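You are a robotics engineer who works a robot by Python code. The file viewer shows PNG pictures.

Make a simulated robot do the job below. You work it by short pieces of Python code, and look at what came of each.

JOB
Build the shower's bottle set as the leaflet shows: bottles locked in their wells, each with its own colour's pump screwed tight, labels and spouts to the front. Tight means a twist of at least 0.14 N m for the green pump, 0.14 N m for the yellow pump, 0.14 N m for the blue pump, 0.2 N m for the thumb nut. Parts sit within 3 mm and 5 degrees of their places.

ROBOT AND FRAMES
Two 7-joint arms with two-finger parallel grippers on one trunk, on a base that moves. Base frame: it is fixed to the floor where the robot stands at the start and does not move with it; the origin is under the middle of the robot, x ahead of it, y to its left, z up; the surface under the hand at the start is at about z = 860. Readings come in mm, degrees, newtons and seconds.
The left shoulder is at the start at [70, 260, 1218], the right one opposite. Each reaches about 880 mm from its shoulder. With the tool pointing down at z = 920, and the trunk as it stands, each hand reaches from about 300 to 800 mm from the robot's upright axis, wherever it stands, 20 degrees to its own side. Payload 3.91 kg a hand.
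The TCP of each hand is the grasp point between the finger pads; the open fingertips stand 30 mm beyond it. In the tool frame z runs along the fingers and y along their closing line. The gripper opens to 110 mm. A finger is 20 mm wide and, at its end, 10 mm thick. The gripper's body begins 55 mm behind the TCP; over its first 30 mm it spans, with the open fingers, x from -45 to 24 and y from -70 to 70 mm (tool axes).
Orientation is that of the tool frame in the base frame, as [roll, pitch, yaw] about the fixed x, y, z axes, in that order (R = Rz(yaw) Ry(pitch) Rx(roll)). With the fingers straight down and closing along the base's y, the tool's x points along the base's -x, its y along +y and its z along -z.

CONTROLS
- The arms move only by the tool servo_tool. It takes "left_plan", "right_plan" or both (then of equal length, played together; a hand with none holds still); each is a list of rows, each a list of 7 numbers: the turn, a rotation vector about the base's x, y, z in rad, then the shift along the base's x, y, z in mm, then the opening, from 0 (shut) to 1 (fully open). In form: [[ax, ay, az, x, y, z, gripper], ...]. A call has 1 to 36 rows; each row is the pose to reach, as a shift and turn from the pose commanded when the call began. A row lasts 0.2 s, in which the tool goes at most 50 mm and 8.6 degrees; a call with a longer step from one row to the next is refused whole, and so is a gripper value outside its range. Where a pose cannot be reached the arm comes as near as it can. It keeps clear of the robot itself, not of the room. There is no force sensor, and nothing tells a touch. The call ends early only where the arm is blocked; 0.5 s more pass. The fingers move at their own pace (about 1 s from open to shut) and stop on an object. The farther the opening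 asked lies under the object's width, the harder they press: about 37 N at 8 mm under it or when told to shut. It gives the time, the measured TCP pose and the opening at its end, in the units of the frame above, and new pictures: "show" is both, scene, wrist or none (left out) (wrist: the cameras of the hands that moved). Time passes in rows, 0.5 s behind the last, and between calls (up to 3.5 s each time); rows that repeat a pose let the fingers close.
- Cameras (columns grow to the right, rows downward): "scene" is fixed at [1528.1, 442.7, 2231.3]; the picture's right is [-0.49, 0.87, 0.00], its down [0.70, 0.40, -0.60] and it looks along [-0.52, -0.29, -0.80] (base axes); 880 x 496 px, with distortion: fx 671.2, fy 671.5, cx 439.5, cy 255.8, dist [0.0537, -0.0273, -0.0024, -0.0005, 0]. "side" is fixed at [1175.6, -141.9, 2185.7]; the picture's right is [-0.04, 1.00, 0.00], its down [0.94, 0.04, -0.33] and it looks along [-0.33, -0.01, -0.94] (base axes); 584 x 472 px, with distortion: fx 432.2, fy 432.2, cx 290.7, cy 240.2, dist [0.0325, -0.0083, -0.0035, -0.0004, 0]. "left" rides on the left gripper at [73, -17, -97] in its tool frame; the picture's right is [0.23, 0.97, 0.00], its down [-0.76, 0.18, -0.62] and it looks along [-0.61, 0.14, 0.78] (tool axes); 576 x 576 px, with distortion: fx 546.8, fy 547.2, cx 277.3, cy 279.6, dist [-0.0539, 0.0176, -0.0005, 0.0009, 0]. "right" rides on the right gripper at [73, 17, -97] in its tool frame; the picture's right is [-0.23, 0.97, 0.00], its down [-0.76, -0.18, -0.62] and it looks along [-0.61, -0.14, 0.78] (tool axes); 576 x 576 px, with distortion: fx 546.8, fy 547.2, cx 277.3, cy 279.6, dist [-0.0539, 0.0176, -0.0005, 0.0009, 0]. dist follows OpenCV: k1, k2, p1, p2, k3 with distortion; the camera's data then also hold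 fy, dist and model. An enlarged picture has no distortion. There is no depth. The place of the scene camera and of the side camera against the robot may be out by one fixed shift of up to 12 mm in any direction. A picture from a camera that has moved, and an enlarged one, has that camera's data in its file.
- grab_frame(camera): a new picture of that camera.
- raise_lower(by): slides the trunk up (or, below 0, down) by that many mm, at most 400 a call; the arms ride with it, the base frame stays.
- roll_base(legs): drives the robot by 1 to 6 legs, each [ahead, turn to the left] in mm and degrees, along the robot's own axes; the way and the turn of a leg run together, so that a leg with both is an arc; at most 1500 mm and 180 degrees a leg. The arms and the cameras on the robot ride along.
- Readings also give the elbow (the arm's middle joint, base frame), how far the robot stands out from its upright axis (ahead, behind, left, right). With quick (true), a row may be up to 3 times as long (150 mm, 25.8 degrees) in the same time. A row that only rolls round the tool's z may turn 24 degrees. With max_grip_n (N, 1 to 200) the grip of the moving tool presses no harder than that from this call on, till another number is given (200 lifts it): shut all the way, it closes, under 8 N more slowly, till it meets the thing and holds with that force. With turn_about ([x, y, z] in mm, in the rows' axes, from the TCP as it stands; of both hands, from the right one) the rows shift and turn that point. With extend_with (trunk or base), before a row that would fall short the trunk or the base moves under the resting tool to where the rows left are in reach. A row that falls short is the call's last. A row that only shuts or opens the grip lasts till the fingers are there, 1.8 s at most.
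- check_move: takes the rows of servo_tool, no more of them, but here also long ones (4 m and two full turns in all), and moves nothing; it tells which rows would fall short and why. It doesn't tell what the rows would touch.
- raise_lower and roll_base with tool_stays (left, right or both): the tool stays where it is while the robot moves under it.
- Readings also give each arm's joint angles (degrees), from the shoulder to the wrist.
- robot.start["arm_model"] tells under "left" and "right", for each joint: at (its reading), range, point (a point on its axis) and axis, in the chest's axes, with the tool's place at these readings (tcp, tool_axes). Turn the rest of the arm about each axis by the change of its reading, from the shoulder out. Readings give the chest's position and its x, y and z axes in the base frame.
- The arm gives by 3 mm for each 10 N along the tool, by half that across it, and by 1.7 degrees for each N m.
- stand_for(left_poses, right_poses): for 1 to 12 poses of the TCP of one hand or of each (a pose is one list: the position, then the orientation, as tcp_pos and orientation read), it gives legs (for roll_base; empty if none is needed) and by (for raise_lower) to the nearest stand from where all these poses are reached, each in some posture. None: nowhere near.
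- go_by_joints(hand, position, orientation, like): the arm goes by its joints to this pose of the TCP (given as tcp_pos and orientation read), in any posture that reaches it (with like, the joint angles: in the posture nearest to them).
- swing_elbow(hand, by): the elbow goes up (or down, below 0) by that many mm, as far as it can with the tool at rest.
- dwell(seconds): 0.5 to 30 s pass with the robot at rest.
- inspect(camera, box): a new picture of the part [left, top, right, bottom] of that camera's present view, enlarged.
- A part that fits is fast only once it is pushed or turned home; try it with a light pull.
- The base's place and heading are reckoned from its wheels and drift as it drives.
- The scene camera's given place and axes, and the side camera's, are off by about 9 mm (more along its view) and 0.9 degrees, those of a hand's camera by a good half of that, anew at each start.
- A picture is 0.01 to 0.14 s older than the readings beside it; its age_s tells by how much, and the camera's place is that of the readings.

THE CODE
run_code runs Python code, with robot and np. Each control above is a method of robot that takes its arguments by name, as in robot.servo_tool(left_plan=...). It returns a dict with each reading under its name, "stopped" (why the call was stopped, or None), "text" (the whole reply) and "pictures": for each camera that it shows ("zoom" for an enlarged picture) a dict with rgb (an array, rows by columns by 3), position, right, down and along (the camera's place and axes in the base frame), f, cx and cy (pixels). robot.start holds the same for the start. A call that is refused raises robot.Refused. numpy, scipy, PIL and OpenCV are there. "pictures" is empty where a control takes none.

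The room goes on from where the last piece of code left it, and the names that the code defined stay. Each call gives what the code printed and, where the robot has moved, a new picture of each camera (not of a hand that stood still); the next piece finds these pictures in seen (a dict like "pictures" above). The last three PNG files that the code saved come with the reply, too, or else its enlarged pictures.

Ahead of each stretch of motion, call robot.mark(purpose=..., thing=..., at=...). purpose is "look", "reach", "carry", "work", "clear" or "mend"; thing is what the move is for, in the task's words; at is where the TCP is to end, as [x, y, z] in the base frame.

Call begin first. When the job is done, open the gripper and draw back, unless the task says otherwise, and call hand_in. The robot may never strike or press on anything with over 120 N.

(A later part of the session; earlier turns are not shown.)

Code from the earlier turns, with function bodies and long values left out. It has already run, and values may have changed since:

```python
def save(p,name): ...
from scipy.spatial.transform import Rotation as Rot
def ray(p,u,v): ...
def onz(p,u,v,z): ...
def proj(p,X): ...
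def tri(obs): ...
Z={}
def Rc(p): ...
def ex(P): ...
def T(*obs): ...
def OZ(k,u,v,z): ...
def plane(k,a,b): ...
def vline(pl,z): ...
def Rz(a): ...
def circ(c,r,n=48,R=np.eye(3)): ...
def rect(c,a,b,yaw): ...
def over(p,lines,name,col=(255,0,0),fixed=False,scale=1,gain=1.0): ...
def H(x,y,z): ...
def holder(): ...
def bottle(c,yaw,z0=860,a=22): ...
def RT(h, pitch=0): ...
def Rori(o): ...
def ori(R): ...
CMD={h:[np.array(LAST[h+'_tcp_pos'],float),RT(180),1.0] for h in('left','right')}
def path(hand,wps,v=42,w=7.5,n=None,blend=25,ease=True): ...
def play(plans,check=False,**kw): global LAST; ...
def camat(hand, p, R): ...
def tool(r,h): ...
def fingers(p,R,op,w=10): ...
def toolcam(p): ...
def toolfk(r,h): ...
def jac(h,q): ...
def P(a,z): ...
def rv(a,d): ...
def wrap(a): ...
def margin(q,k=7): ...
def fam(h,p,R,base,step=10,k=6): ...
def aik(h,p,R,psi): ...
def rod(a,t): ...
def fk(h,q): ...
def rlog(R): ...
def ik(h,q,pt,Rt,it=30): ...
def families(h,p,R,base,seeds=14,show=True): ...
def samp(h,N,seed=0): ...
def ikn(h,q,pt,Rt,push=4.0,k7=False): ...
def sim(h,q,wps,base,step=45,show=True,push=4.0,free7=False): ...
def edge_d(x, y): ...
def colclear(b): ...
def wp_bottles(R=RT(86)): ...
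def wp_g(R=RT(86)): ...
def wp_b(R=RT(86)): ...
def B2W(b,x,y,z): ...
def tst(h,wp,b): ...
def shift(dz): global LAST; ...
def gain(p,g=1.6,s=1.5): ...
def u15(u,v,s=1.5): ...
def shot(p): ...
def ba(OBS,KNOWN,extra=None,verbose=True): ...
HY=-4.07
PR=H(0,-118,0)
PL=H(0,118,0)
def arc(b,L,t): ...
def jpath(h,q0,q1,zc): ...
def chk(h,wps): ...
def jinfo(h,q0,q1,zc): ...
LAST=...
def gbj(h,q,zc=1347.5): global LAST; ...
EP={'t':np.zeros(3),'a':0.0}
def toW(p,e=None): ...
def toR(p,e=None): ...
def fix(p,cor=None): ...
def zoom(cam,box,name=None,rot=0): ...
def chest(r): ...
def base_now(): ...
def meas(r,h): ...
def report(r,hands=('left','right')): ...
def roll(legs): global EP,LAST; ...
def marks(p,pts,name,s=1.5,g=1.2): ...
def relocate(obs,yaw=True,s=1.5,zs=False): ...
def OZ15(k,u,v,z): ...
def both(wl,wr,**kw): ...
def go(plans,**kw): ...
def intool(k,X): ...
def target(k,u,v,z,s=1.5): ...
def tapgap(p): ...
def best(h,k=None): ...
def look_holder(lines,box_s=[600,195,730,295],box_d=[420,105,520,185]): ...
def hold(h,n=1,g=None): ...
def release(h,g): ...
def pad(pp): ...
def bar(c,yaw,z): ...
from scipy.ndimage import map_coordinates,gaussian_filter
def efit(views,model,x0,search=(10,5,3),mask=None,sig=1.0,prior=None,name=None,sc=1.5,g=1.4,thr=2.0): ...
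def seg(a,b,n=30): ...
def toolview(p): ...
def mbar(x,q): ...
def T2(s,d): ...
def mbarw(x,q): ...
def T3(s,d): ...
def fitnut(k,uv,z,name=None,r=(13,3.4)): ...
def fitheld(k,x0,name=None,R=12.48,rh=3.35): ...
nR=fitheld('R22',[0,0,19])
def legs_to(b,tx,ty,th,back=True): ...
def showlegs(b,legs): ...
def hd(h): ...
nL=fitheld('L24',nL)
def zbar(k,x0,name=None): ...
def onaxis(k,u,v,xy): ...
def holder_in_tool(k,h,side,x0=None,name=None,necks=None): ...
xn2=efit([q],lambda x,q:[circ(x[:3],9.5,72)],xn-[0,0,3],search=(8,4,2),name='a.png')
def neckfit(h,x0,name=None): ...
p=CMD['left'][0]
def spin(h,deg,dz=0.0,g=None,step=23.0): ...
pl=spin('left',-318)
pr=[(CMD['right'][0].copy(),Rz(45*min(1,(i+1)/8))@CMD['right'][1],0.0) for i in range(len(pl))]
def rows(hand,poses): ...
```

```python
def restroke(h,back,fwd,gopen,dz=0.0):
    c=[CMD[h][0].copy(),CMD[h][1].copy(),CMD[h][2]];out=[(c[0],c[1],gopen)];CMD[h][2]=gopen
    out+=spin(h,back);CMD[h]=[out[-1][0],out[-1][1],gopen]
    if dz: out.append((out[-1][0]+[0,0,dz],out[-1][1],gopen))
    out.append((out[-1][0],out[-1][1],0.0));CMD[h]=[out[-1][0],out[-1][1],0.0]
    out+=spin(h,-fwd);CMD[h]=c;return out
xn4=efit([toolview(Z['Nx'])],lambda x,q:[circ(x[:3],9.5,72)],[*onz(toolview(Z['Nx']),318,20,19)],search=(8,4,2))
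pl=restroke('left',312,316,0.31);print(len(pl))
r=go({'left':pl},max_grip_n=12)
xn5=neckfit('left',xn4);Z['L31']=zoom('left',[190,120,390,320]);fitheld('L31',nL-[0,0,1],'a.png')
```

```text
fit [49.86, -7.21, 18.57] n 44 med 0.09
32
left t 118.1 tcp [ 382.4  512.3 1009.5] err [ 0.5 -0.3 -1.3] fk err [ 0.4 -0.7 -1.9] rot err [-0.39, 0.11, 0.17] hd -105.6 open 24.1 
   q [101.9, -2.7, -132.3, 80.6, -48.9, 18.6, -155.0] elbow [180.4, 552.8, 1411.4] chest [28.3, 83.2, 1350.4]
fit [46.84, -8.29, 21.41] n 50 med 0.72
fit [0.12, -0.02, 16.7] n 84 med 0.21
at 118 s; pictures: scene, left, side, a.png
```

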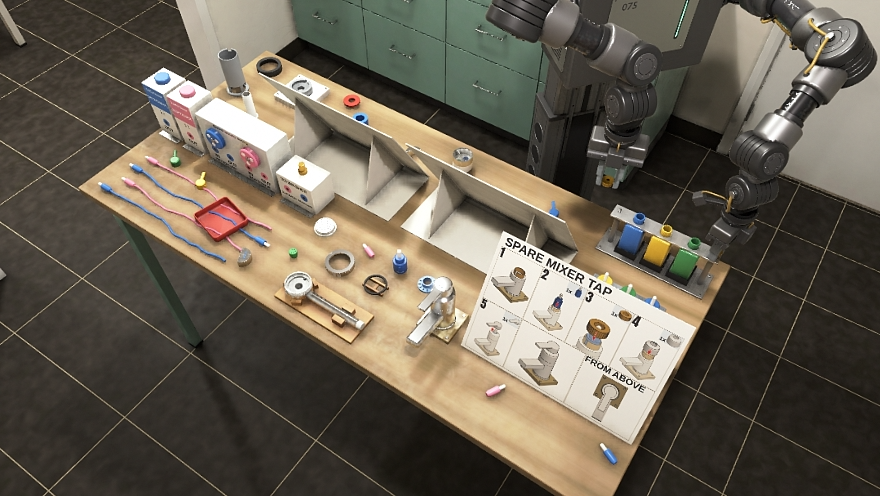

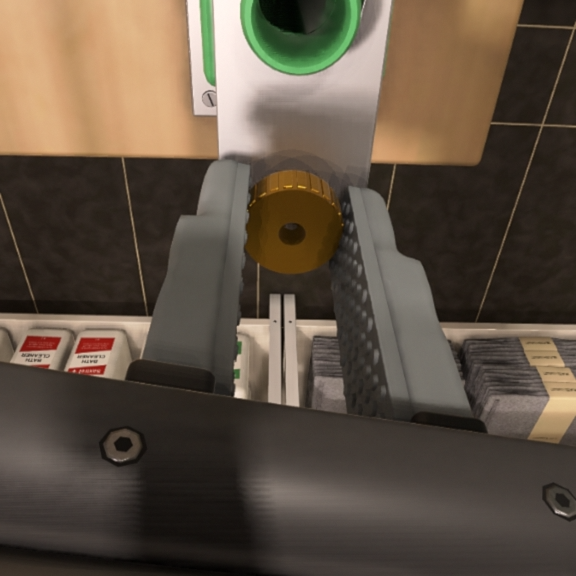

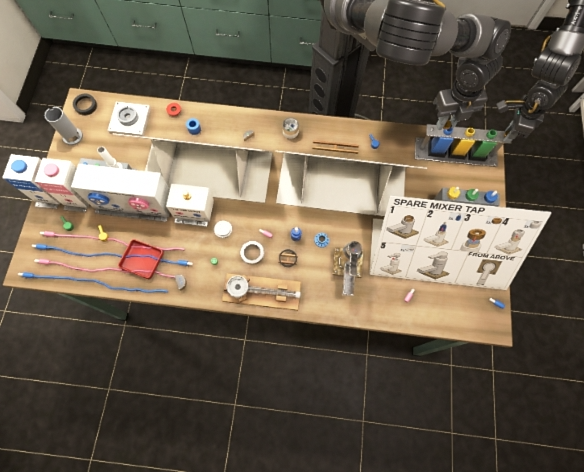

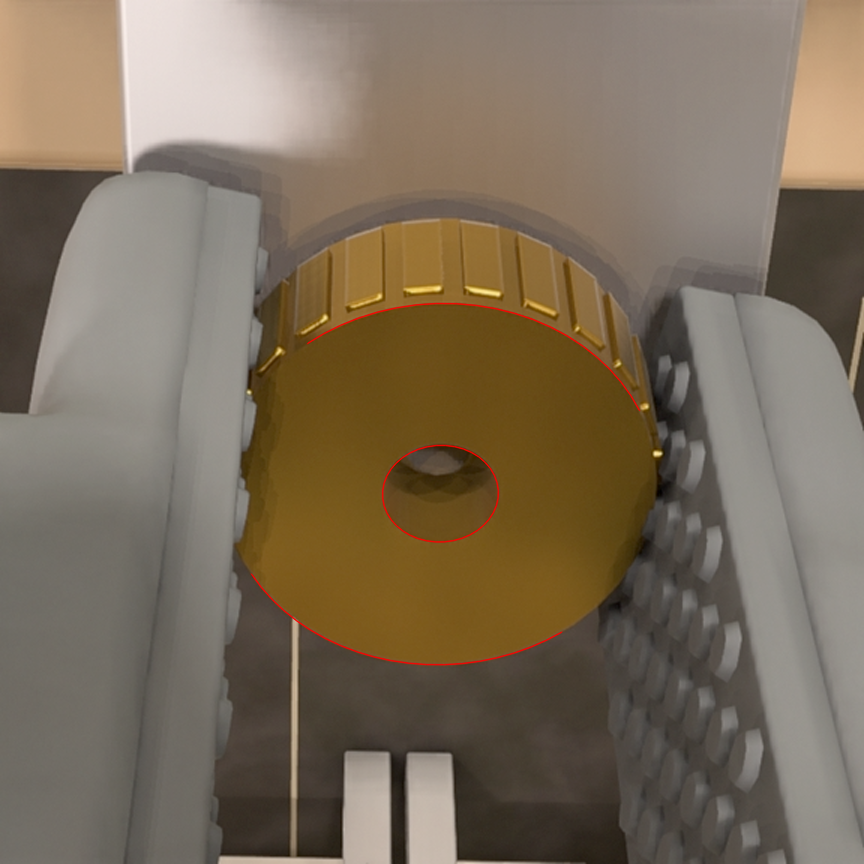

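```python
def barfit(k,h,side,name=None,x0=None,reach=70):
    q=toolview(Z[k]);p,R=CMD[h][:2]
    post=PL if side>0 else PR;o=R.T@(P(post,975.6)-p);o[:2]=0;ax=R.T@Rz(HY)@[0,1,0]
    def m(x,q):
        a=np.radians(x[3]);ey=np.array([np.cos(a),np.sin(a),0]);ex=np.array([-np.sin(a),np.cos(a),0]);c=np.array([x[0],x[1],x[2]])
        return [seg(c+s*19.9*ex-side*14*ey,c+s*19.9*ex-side*reach*ey,60) for s in(-1,1)]+[circ(c-side*50*ey+[x[4],x[5],-15.8],9.66,72)]
    return efit([q],m,x0 if x0 is not None else [*o,np.degrees(np.arctan2(ax[1],ax[0])),0,0],search=(8,4,2),name=name,prior=lambda x:[x[4]*3,x[5]*3]),np.degrees(np.arctan2(ax[1],ax[0]))
xb5,a5=barfit('Nx','left',1,'a.png');print('bar top to nut top',xb5[2]-16.7,'yaw vs cmd',xb5[3]-a5)
def studdepth(k,uv,top):
    q=toolview(Z[k]);o,d=ray(q,*u15(*uv));
    # far rim of the stud's flat top (r about 2) lies at tool x = top[0]-2
    t=(top[0]-2.0-o[0])/d[0];return (o+t*d)[2]-top[2]
print(studdepth('L29',(446,437),[-0.24,0,19.35]),studdepth('L30',(437,451),[-0.27,0,18.97]),studdepth('L31',(437,475),[0.12,0,16.7]))
```

```text
fit [-0.58, 0.74, 36.01, 168.41, -0.02, -0.86] n 126 med 0.26
bar top to nut top 19.309093459126704 yaw vs cmd 0.06991403257325146
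7.5203636498546516 6.138402775030912 5.103814062320229
at 118 s; pictures: a.png
```

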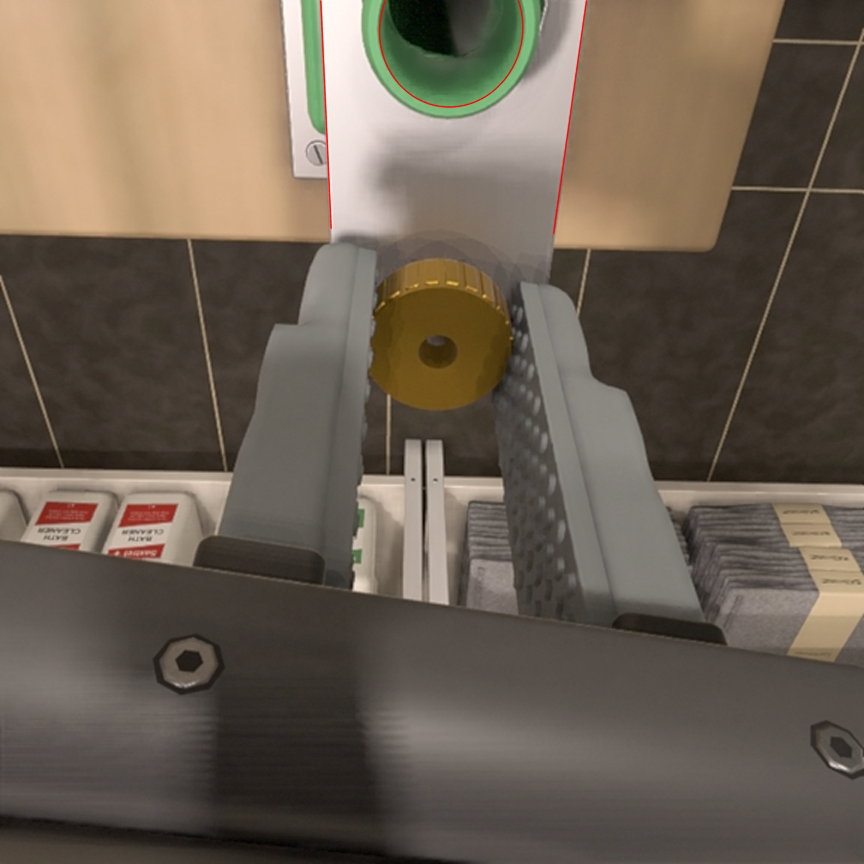

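```python
r=go({'left':restroke('left',315,315,0.31)})
Z['L32']=zoom('left',[190,120,390,320]);x32=fitheld('L32',[0,0,17.5],'a.png');Z['Nx']=zoom('left',[0,0,576,576]);xb6,a6=barfit('Nx','left',1);print('bar top to nut top',xb6[2]-x32[2],'yaw vs cmd',xb6[3]-a6)
```

```text
left t 126.6 tcp [ 383.4  511.7 1009.6] err [ 1.5 -0.9 -1.2] fk err [ 0.5 -0.9  0.2] rot err [-0.51, 0.04, -0.33] hd -106.1 open 24.1 
   q [103.5, -3.4, -134.7, 81.7, -45.9, 19.6, -153.7] elbow [181.3, 551.0, 1415.9] chest [28.5, 83.3, 1348.8]
fit [-0.55, -0.03, 17.94] n 84 med 0.24
fit [-1.24, 0.8, 36.29, 168.26, -0.02, -0.9] n 127 med 0.26
bar top to nut top 18.352079961716417 yaw vs cmd -0.07942086359417999
at 127 s; pictures: scene, side, a.png
```

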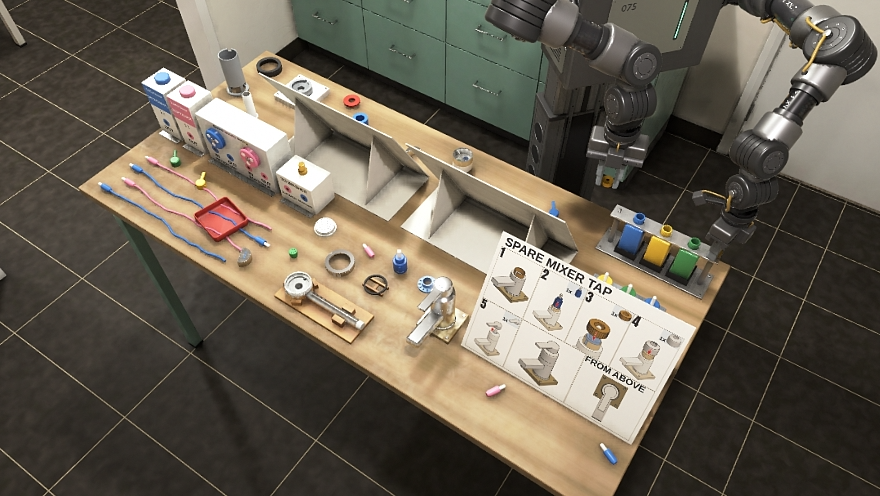

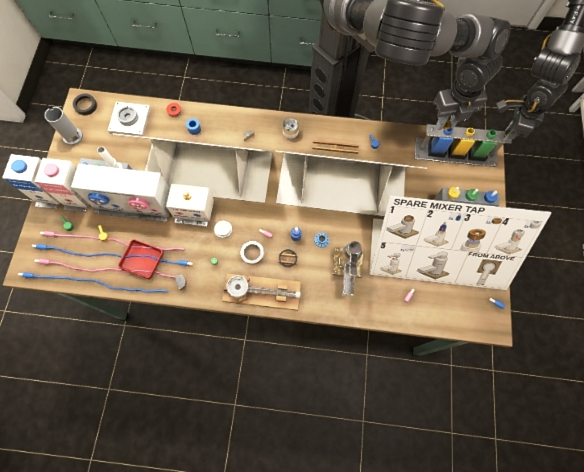

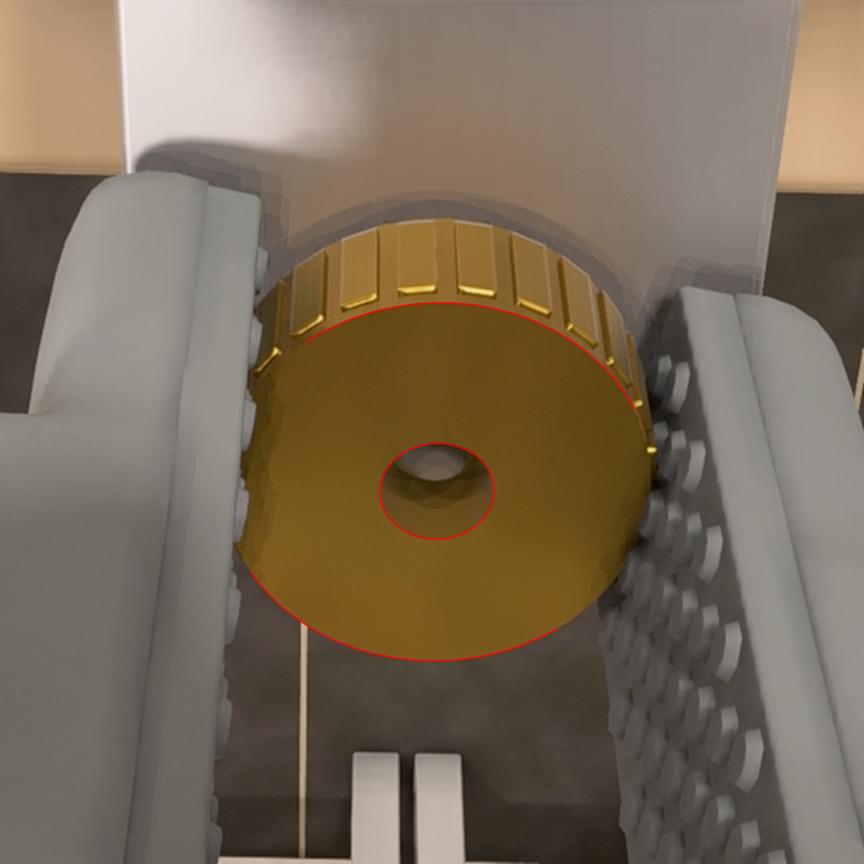

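```python
print('stud depth',studdepth('L32',(437,480),x32))
def ribs(k,x,R=12.9,dz=2.0,n=None):
    """brightness around the knurl, for the rib phase"""
    q=toolview(Z[k]);a=np.radians(np.arange(-50,30,0.25));g=Z[k]['rgb'].astype(float).sum(2)
    v=np.mean([map_coordinates(g,proj(q,np.stack([x[0]+R*np.cos(a),x[1]+R*np.sin(a),0*a+x[2]+d],1)).T[::-1],order=1) for d in np.arange(dz,dz+5,.5)],0)
    v=v-gaussian_filter(v,25);out=[]
    for N in([n] if n else range(18,31)):
        c=(v*np.hanning(len(v))*np.exp(-1j*N*a)).sum();out.append((round(abs(c)),N,round(np.degrees(np.angle(c))/N,2)))
    return out
print(ribs('L29',[-0.24,-0.04,19.35]));print([ribs(k,x,n=24) for k,x in[('L29',[-0.24,-0.04,19.35]),('L30',[-0.27,-0.03,18.97]),('L31',[0.12,-0.02,16.7]),('L32',x32)]])
r=go({'left':restroke('left',315,170,0.31)})
Z['L33']=zoom('left',[190,120,390,320]);x33=fitheld('L33',[0,0,18.5],'a.png');Z['Nx']=zoom('left',[0,0,576,576]);print(ribs('L33',x33,n=24))
```

```text
stud depth 4.380031191884395
[(521, 18, np.float64(-3.86)), (736, 19, np.float64(-2.86)), (936, 20, np.float64(-2.11)), (1088, 21, np.float64(-1.51)), (1166, 22, np.float64(-1.0)), (1156, 23, np.float64(-0.58)), (1057, 24, np.float64(-0.22)), (885, 25, np.float64(0.08)), (666, 26, np.float64(0.3)), (435, 27, np.float64(0.4)), (228, 28, np.float64(0.19)), (104, 29, np.float64(-1.25)), (135, 30, np.float64(-3.01))]
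[[(1057, 24, np.float64(-0.22))], [(1065, 24, np.float64(-1.0))], [(1095, 24, np.float64(2.41))], [(1075, 24, np.float64(3.06))]]
left t 134.0 tcp [ 382.   513.2 1010.1] err [ 0.1  0.6 -0.7] fk err [ 1.3 -0.3  0.1] rot err [0.05, -0.22, 0.07] hd 39.3 open 24.1 
   q [100.8, -1.3, -128.1, 80.7, -53.4, 16.3, -12.0] elbow [179.3, 561.0, 1400.0] chest [29.2, 84.1, 1347.1]
fit [-0.38, -0.0, 19.24] n 84 med 0.2
[(588, 24, np.float64(3.59))]
at 134 s; pictures: scene, left, side, a.png
```

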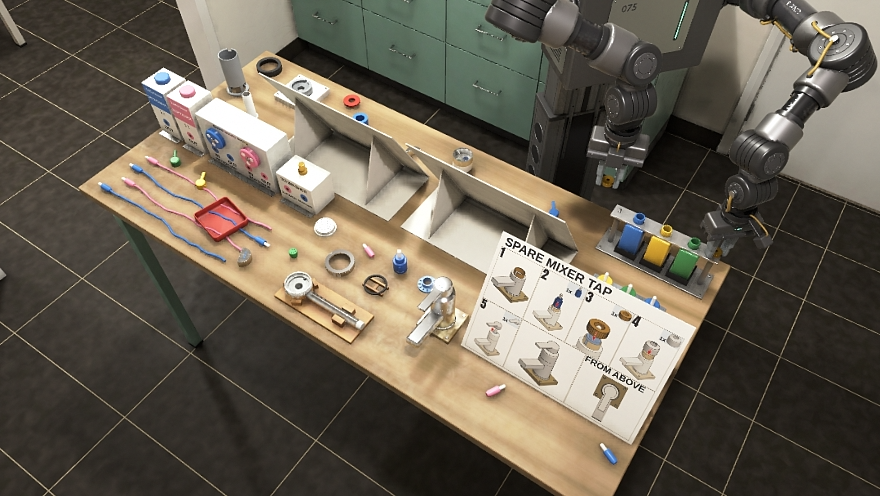

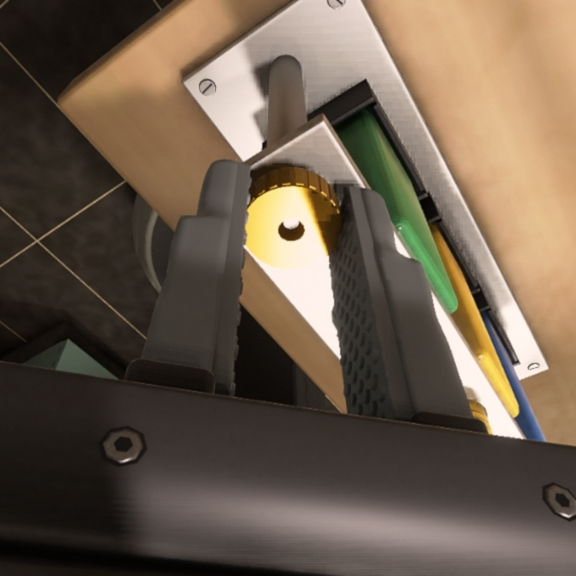

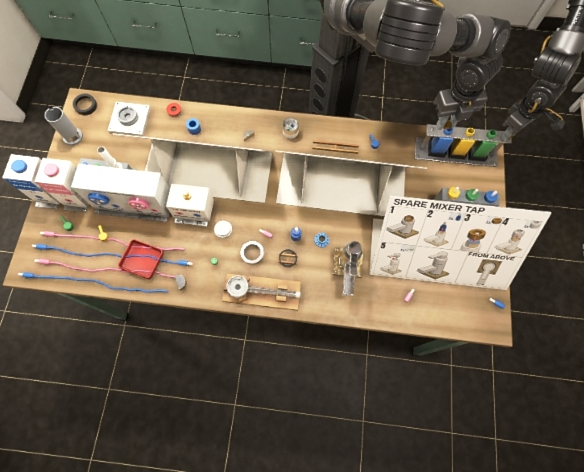

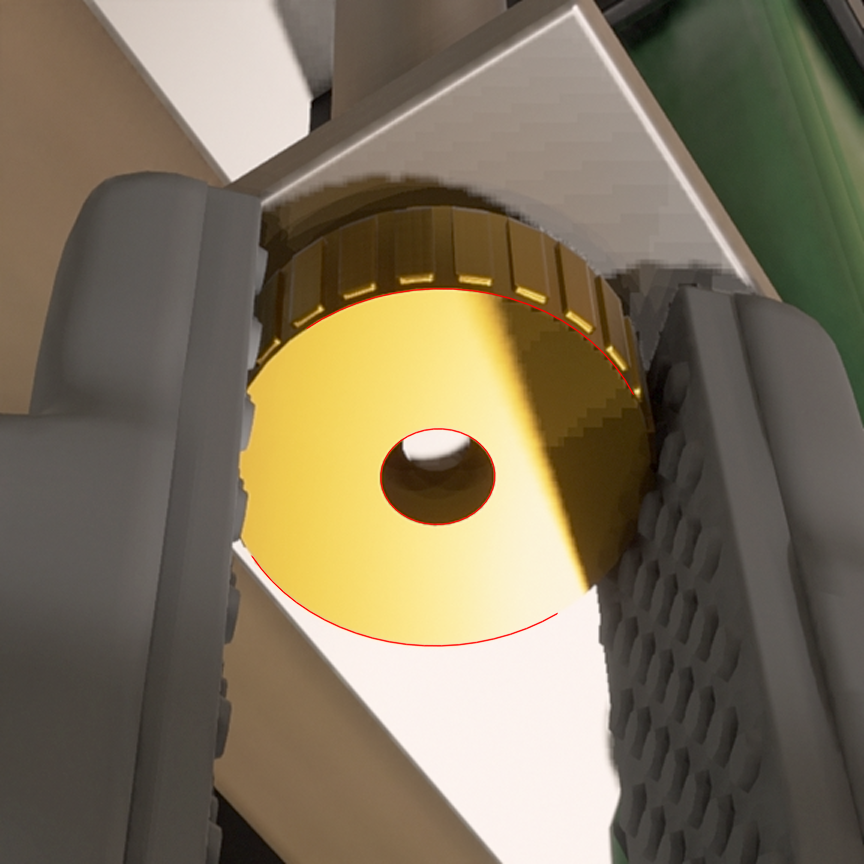

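```python
r=go({'left':spin('left',-145)})
Z['L34']=zoom('left',[190,120,390,320]);x34=fitheld('L34',[0,0,18.5],'a.png');print(ribs('L34',x34,n=24));Z['Nx']=zoom('left',[0,0,576,576]);xb7,a7=barfit('Nx','left',1);print('bar top to nut top',xb7[2]-x34[2],'yaw vs cmd',xb7[3]-a7)
```

```text
left t 136.0 tcp [ 382.1  513.3 1009.8] err [ 0.2  0.7 -1. ] fk err [0.6 0.4 0.6] rot err [-0.29, 0.08, -0.23] hd -106.0 open 24.1 
   q [102.7, -3.0, -133.4, 81.1, -47.6, 19.0, -154.5] elbow [177.0, 551.1, 1410.6] chest [28.4, 83.6, 1350.6]
fit [-0.35, -0.0, 19.31] n 83 med 0.21
[(1143, 24, np.float64(4.2))]
fit [-1.02, 0.76, 36.77, 169.04, -0.01, -0.87] n 127 med 0.26
bar top to nut top 17.456640547383522 yaw vs cmd 0.6940878816634495
at 136 s; pictures: scene, left, side, a.png
```

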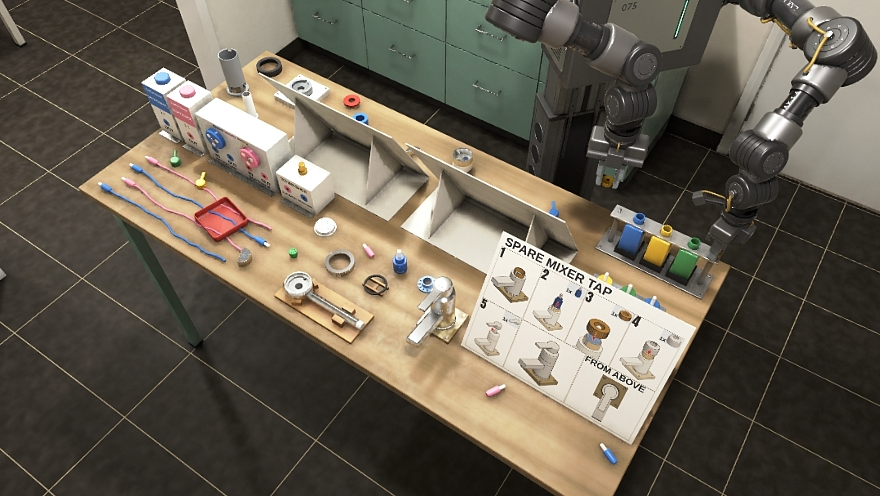

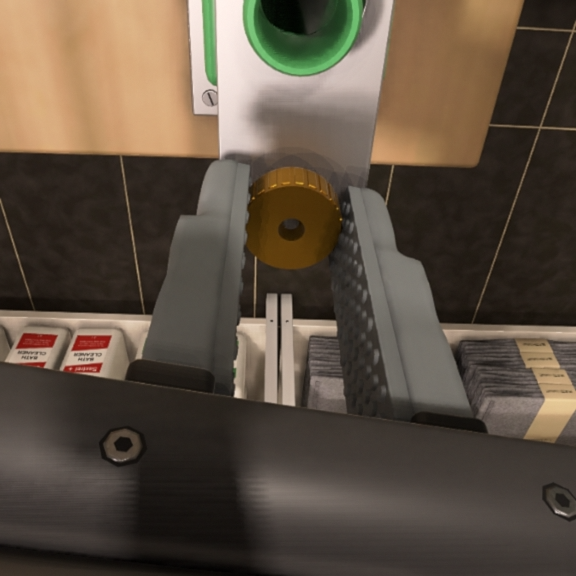

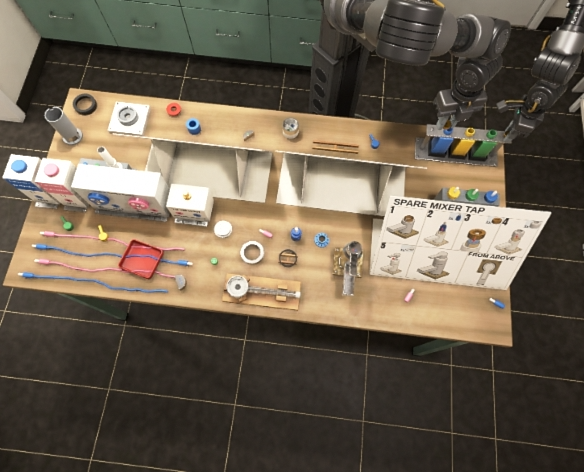

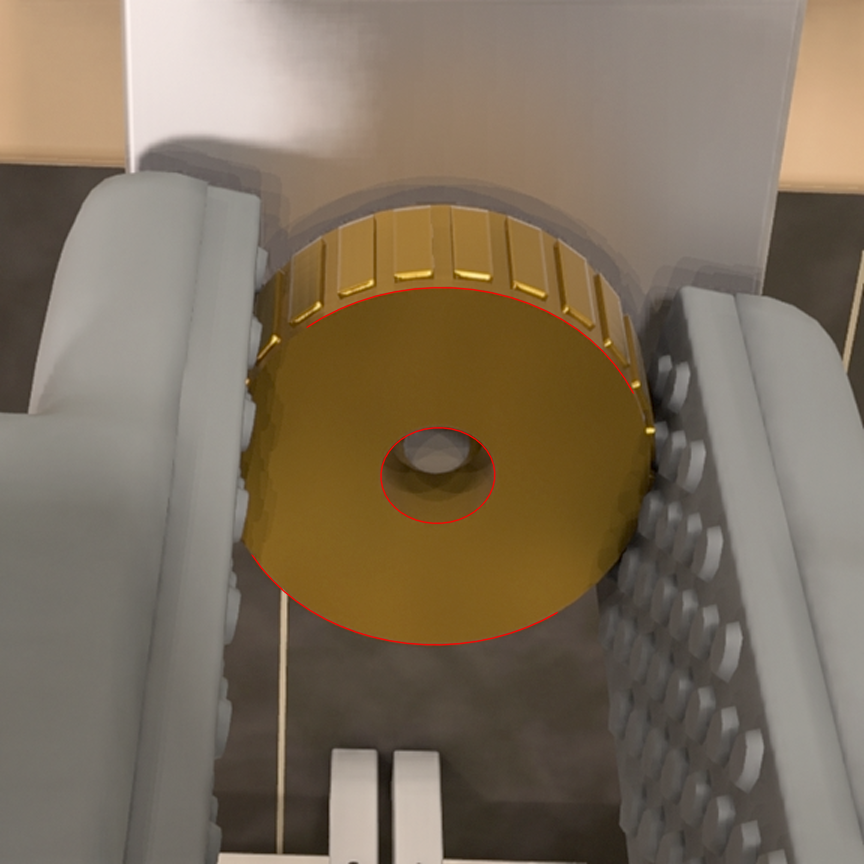

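```python
def yawerr(h,k=None):
    o=[meas(LAST,h)[1],Rz(EP['a'])@toolfk(LAST,h)[1]]+([Rz(EP['a'])@toolcam(Z[k])[1]] if k else [])
    return [round(float(wrap(np.degrees(np.arctan2(R[1,0],R[0,0]))-hd(h))),2) for R in o]
print('stud depth',studdepth('L34',(437,473),x34),yawerr('left','L34'))
r=go({'left':spin('left',-10,step=6)})
Z['L35']=zoom('left',[190,120,390,320]);x35=fitheld('L35',x34,'a.png');print(ribs('L35',x35,n=24),yawerr('left','L35'));Z['Nx']=zoom('left',[0,0,576,576]);xb8,a8=barfit('Nx','left',1);print('bar top to nut top',xb8[2]-x35[2],'yaw vs cmd',xb8[3]-a8)
```

```text
stud depth 3.459090215907416 [-0.23, -0.15, -0.22]
left t 136.8 tcp [ 382.1  513.3 1009.8] err [ 0.2  0.7 -1. ] fk err [0.7 0.1 0.7] rot err [-0.36, 0.17, 0.27] hd -115.5 open 24.1 
   q [103.5, -3.8, -135.3, 81.3, -45.5, 20.0, -162.9] elbow [181.5, 547.3, 1417.0] chest [28.1, 83.8, 1350.7]
fit [-0.27, -0.02, 19.2] n 84 med 0.18
[(1066, 24, np.float64(4.11))] [0.27, 0.27, 0.16]
fit [-0.93, 0.86, 36.43, 159.2, -0.02, -1.05] n 128 med 0.41
bar top to nut top 17.231747418086584 yaw vs cmd 0.8606862038606096
at 137 s; pictures: scene, left, side, a.png
```

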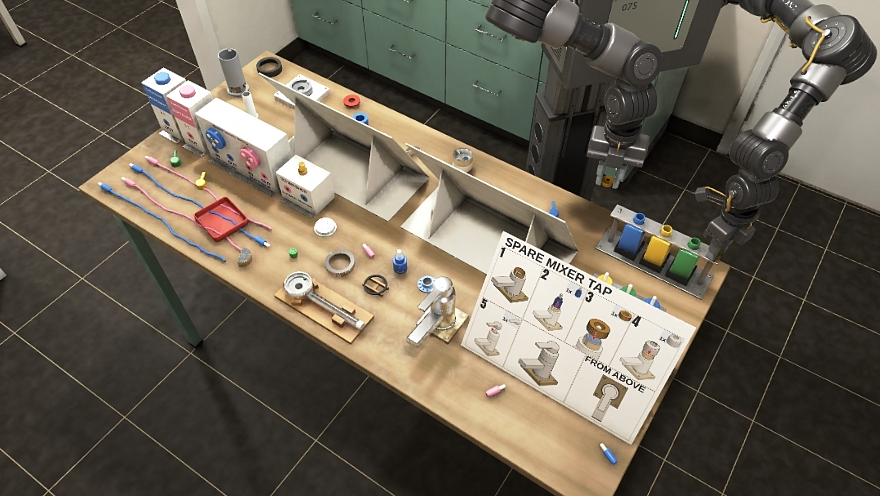

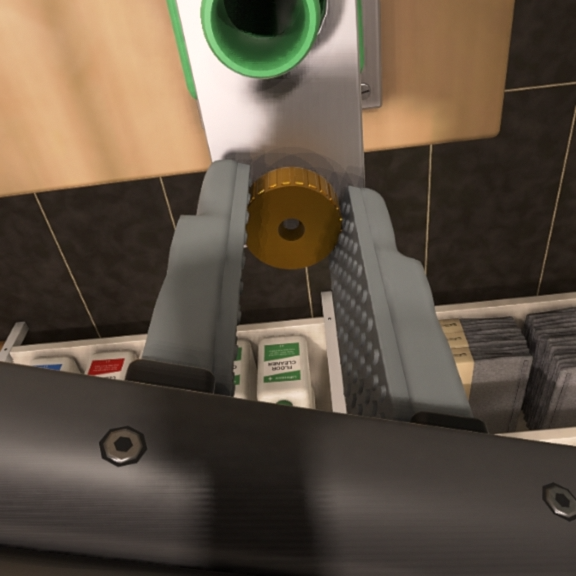

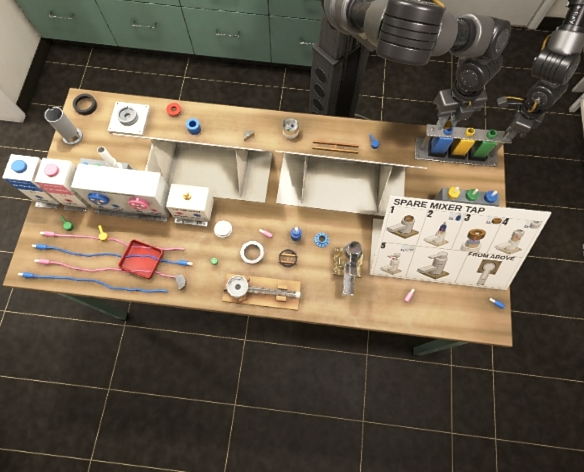

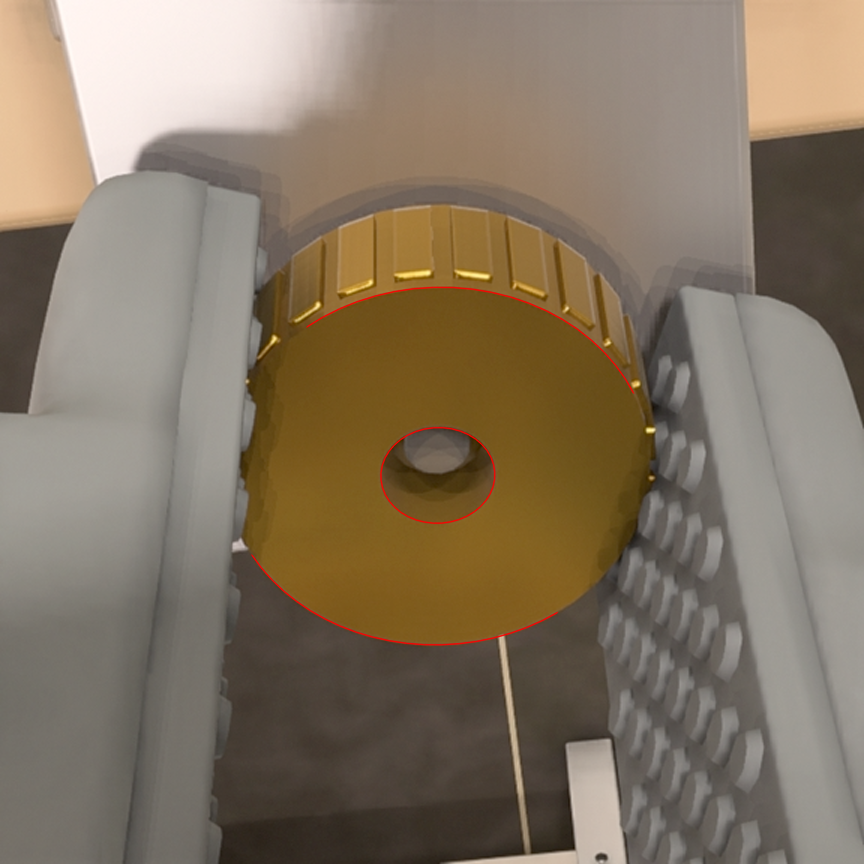

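```python
r=go({'left':restroke('left',315,200,0.31)})
Z['L36']=zoom('left',[190,120,390,320]);x36=fitheld('L36',[0,0,19.5],'a.png');print(ribs('L36',x36,n=24),yawerr('left','L36'))
```

```text
left t 144.2 tcp [ 382.3  512.5 1012.3] err [ 0.4 -0.1  1.5] fk err [-0.3 -0.5  0.2] rot err [0.1, -0.3, -0.13] hd -0.9 open 24.0 
   q [100.5, -1.0, -127.7, 80.7, -53.7, 15.8, -52.4] elbow [174.9, 560.1, 1398.6] chest [27.8, 83.0, 1348.2]
fit [-0.37, -0.06, 20.74] n 83 med 0.23
[(1125, 24, np.float64(-2.84))] [-0.13, -0.11, -0.16]
at 144 s; pictures: scene, left, side, a.png
```

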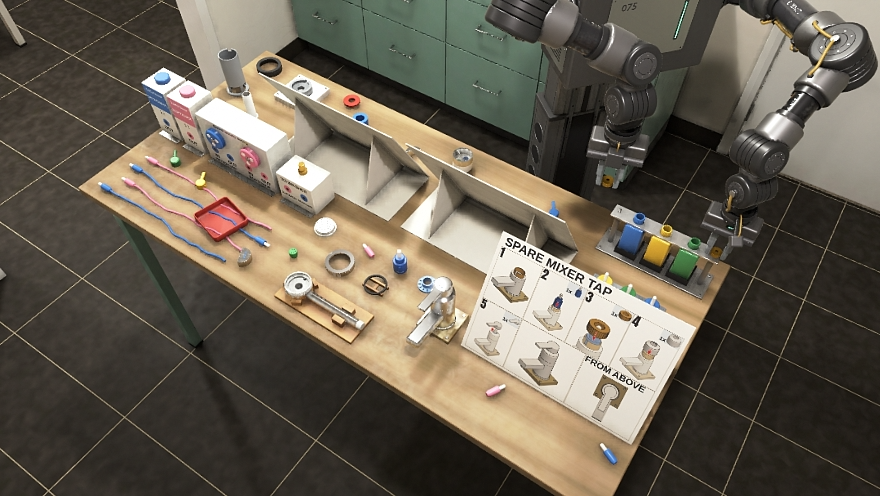

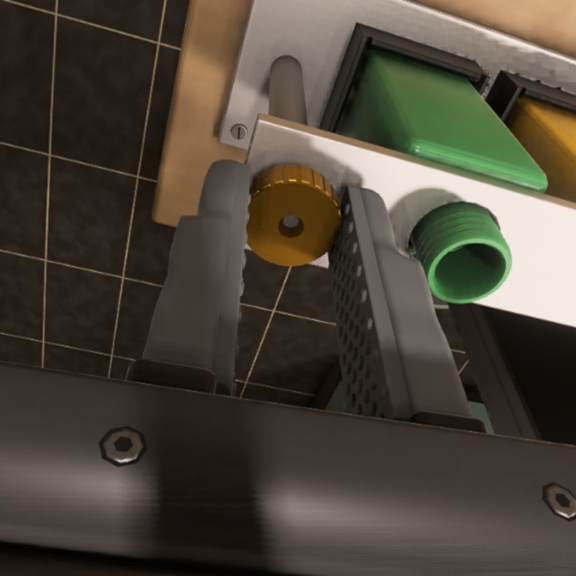

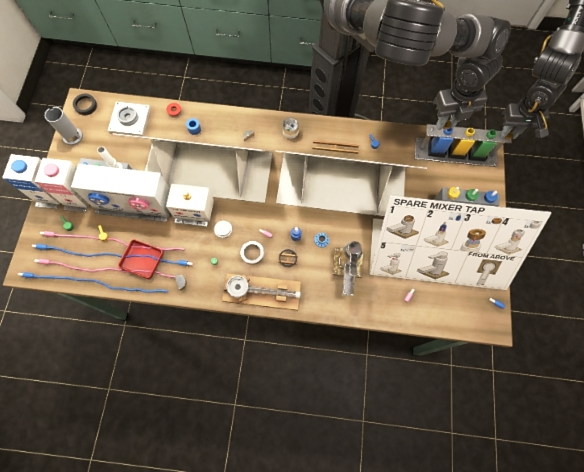

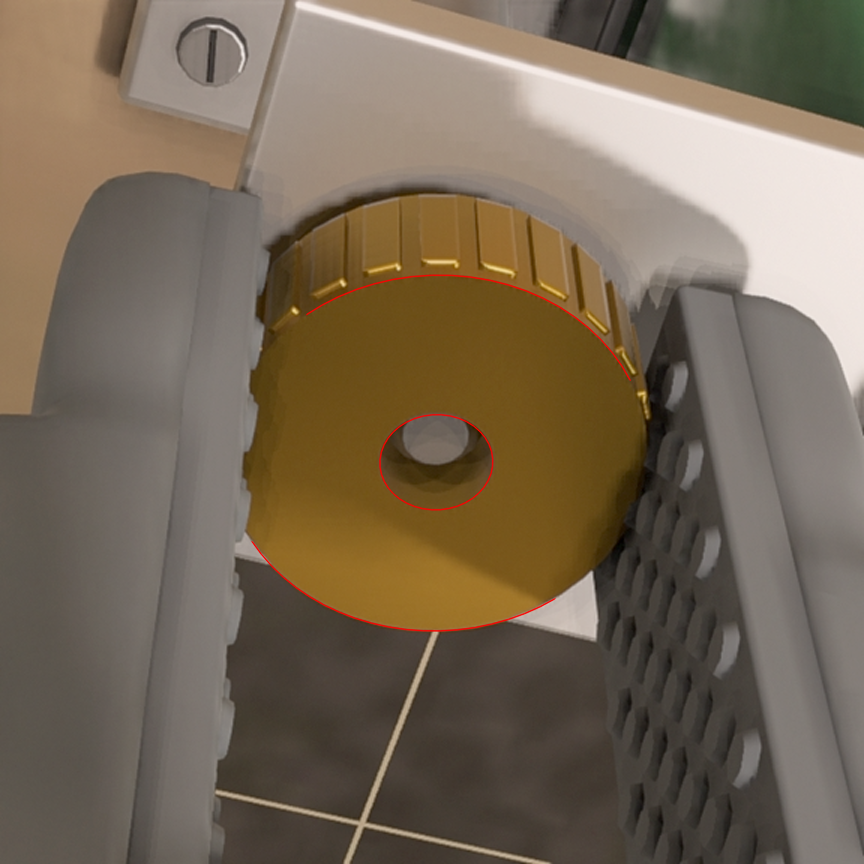

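```python
import inspect as _i
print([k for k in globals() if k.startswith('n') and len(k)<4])
print(nL if 'nL' in globals() else None, nR)
Z['L37']=zoom('left',[150,150,420,420],'a.png')
for k in['L33','L34','L35','L36']:
    print(k,Z[k]['rgb'].shape,Z[k]['f'],Z[k]['cx'],Z[k]['cy'],ribs(k,nL,n=24))
save(Z['L36']['rgb'],'b.png')
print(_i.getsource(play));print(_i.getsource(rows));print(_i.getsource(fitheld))
```

```text
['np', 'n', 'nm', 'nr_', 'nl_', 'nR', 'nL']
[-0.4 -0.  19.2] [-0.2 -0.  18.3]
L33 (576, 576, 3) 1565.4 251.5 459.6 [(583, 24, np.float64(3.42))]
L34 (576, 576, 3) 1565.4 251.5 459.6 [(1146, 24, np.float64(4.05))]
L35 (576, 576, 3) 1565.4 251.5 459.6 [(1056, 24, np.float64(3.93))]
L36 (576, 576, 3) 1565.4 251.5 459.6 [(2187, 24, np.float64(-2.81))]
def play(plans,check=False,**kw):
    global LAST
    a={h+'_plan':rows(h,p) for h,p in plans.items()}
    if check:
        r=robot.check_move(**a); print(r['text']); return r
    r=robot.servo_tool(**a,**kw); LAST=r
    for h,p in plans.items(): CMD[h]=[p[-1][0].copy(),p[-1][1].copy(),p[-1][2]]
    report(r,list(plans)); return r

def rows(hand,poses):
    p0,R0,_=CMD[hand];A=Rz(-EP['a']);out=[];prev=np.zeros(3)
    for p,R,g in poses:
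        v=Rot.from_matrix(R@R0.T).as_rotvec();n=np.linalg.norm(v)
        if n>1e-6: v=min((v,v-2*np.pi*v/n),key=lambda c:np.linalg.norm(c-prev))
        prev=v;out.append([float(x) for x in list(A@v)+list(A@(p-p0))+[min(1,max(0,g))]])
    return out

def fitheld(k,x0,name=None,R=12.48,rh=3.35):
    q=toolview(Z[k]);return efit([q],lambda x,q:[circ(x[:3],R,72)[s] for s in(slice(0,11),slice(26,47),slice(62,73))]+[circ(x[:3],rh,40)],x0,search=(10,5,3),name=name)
at 144 s; pictures: a.png, b.png
```

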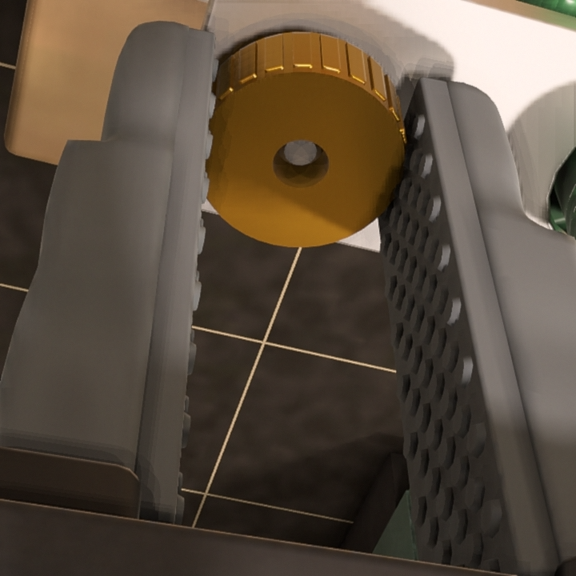

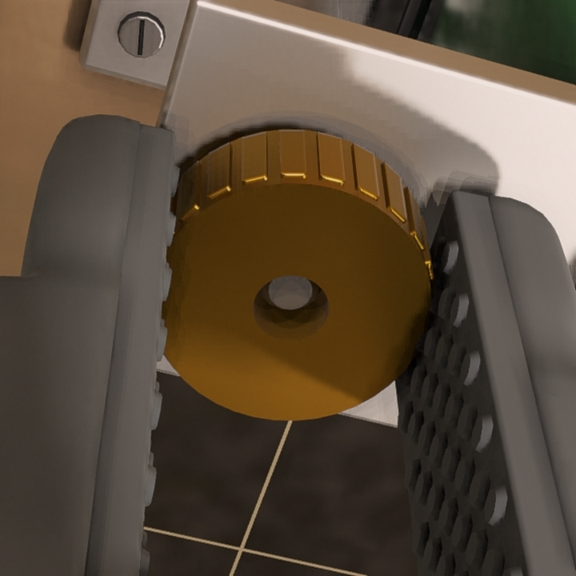

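```python
print(yawerr('left','L36') if 'toolcam' in globals() else None)
robot.mark(purpose='work',thing='left thumb nut',at=[382,513,1011])
pl=spin('left',-20,step=8)
r=go({'left':pl},max_grip_n=20)
Z['L38']=zoom('left',[190,130,390,330],'a.png')
print(Z['L38']['f'],Z['L38']['cx'],Z['L38']['cy'])
print(ribs('L38',nL,n=24),yawerr('left','L38'))
```

```text
[-0.13, -0.11, -0.16]
left t 145.4 tcp [ 382.1  512.6 1012.3] err [ 0.2 -0.   1.5] fk err [-0.6 -1.1  0.1] rot err [-0.11, -0.28, 0.17] hd -20.6 open 23.5 
   q [100.4, -0.8, -127.4, 80.7, -53.9, 15.9, -72.2] elbow [175.4, 563.1, 1395.1] chest [27.9, 82.6, 1347.7]
1566.8 251.5 430.8
[(1527, 24, np.float64(6.06))] [0.17, 0.28, 0.28]
at 145 s; pictures: scene, left, side, a.png
```

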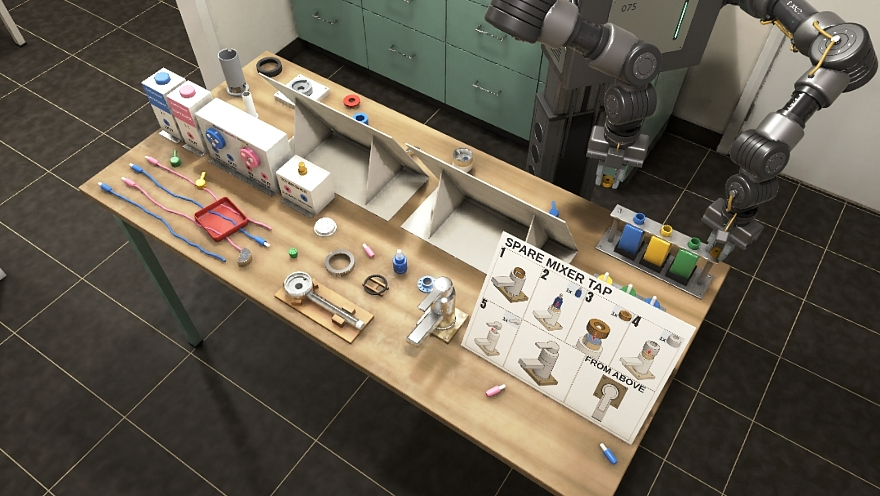

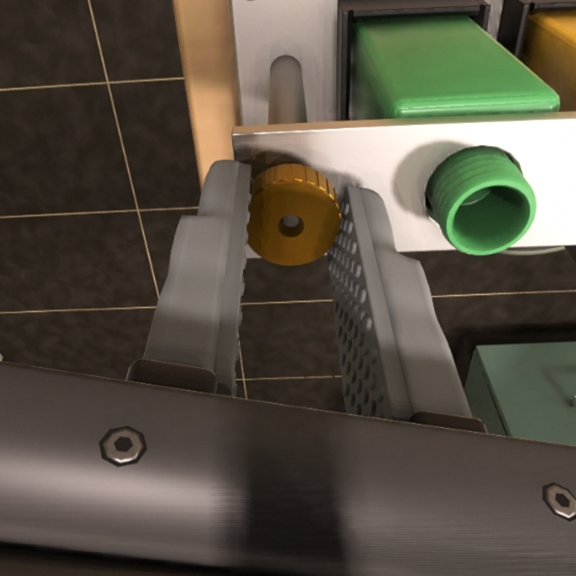

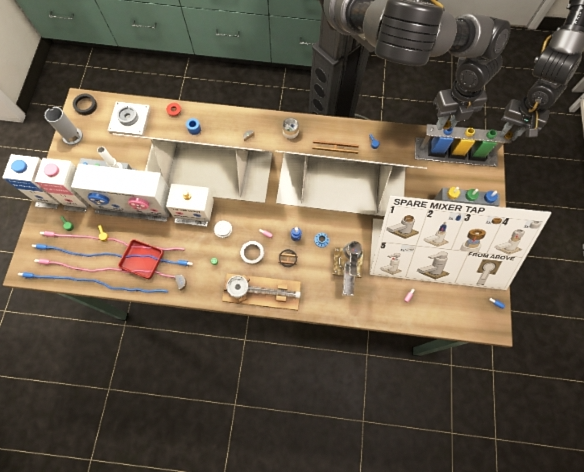

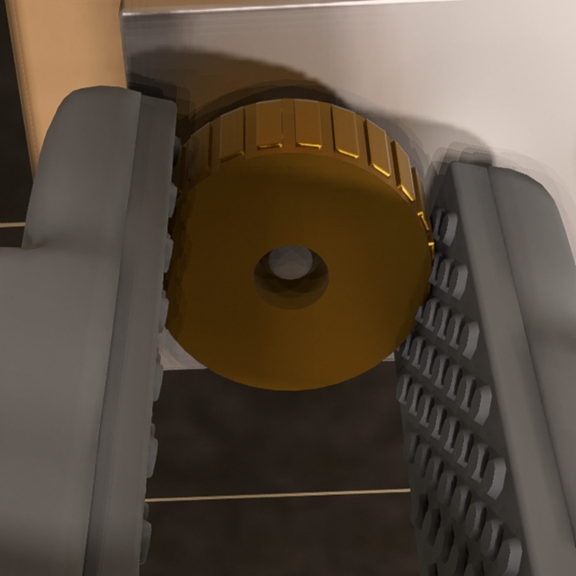

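```python
pl=spin('left',-18,step=8)
r=go({'left':pl},max_grip_n=30)
Z['L39']=zoom('left',[190,130,390,330],'a.png')
print(ribs('L39',nL,n=24),yawerr('left','L39'))
```

```text
left t 146.4 tcp [ 382.2  512.6 1012.2] err [ 0.3 -0.   1.4] fk err [0.7 0.1 0.8] rot err [-0.31, -0.39, 0.47] hd -38.3 open 23.6 
   q [100.8, -1.0, -128.3, 80.7, -52.8, 16.5, -89.6] elbow [175.8, 560.6, 1400.1] chest [28.5, 83.2, 1348.1]
[(2529, 24, np.float64(-7.01))] [0.47, 0.54, 0.6]
at 146 s; pictures: scene, left, side, a.png
```

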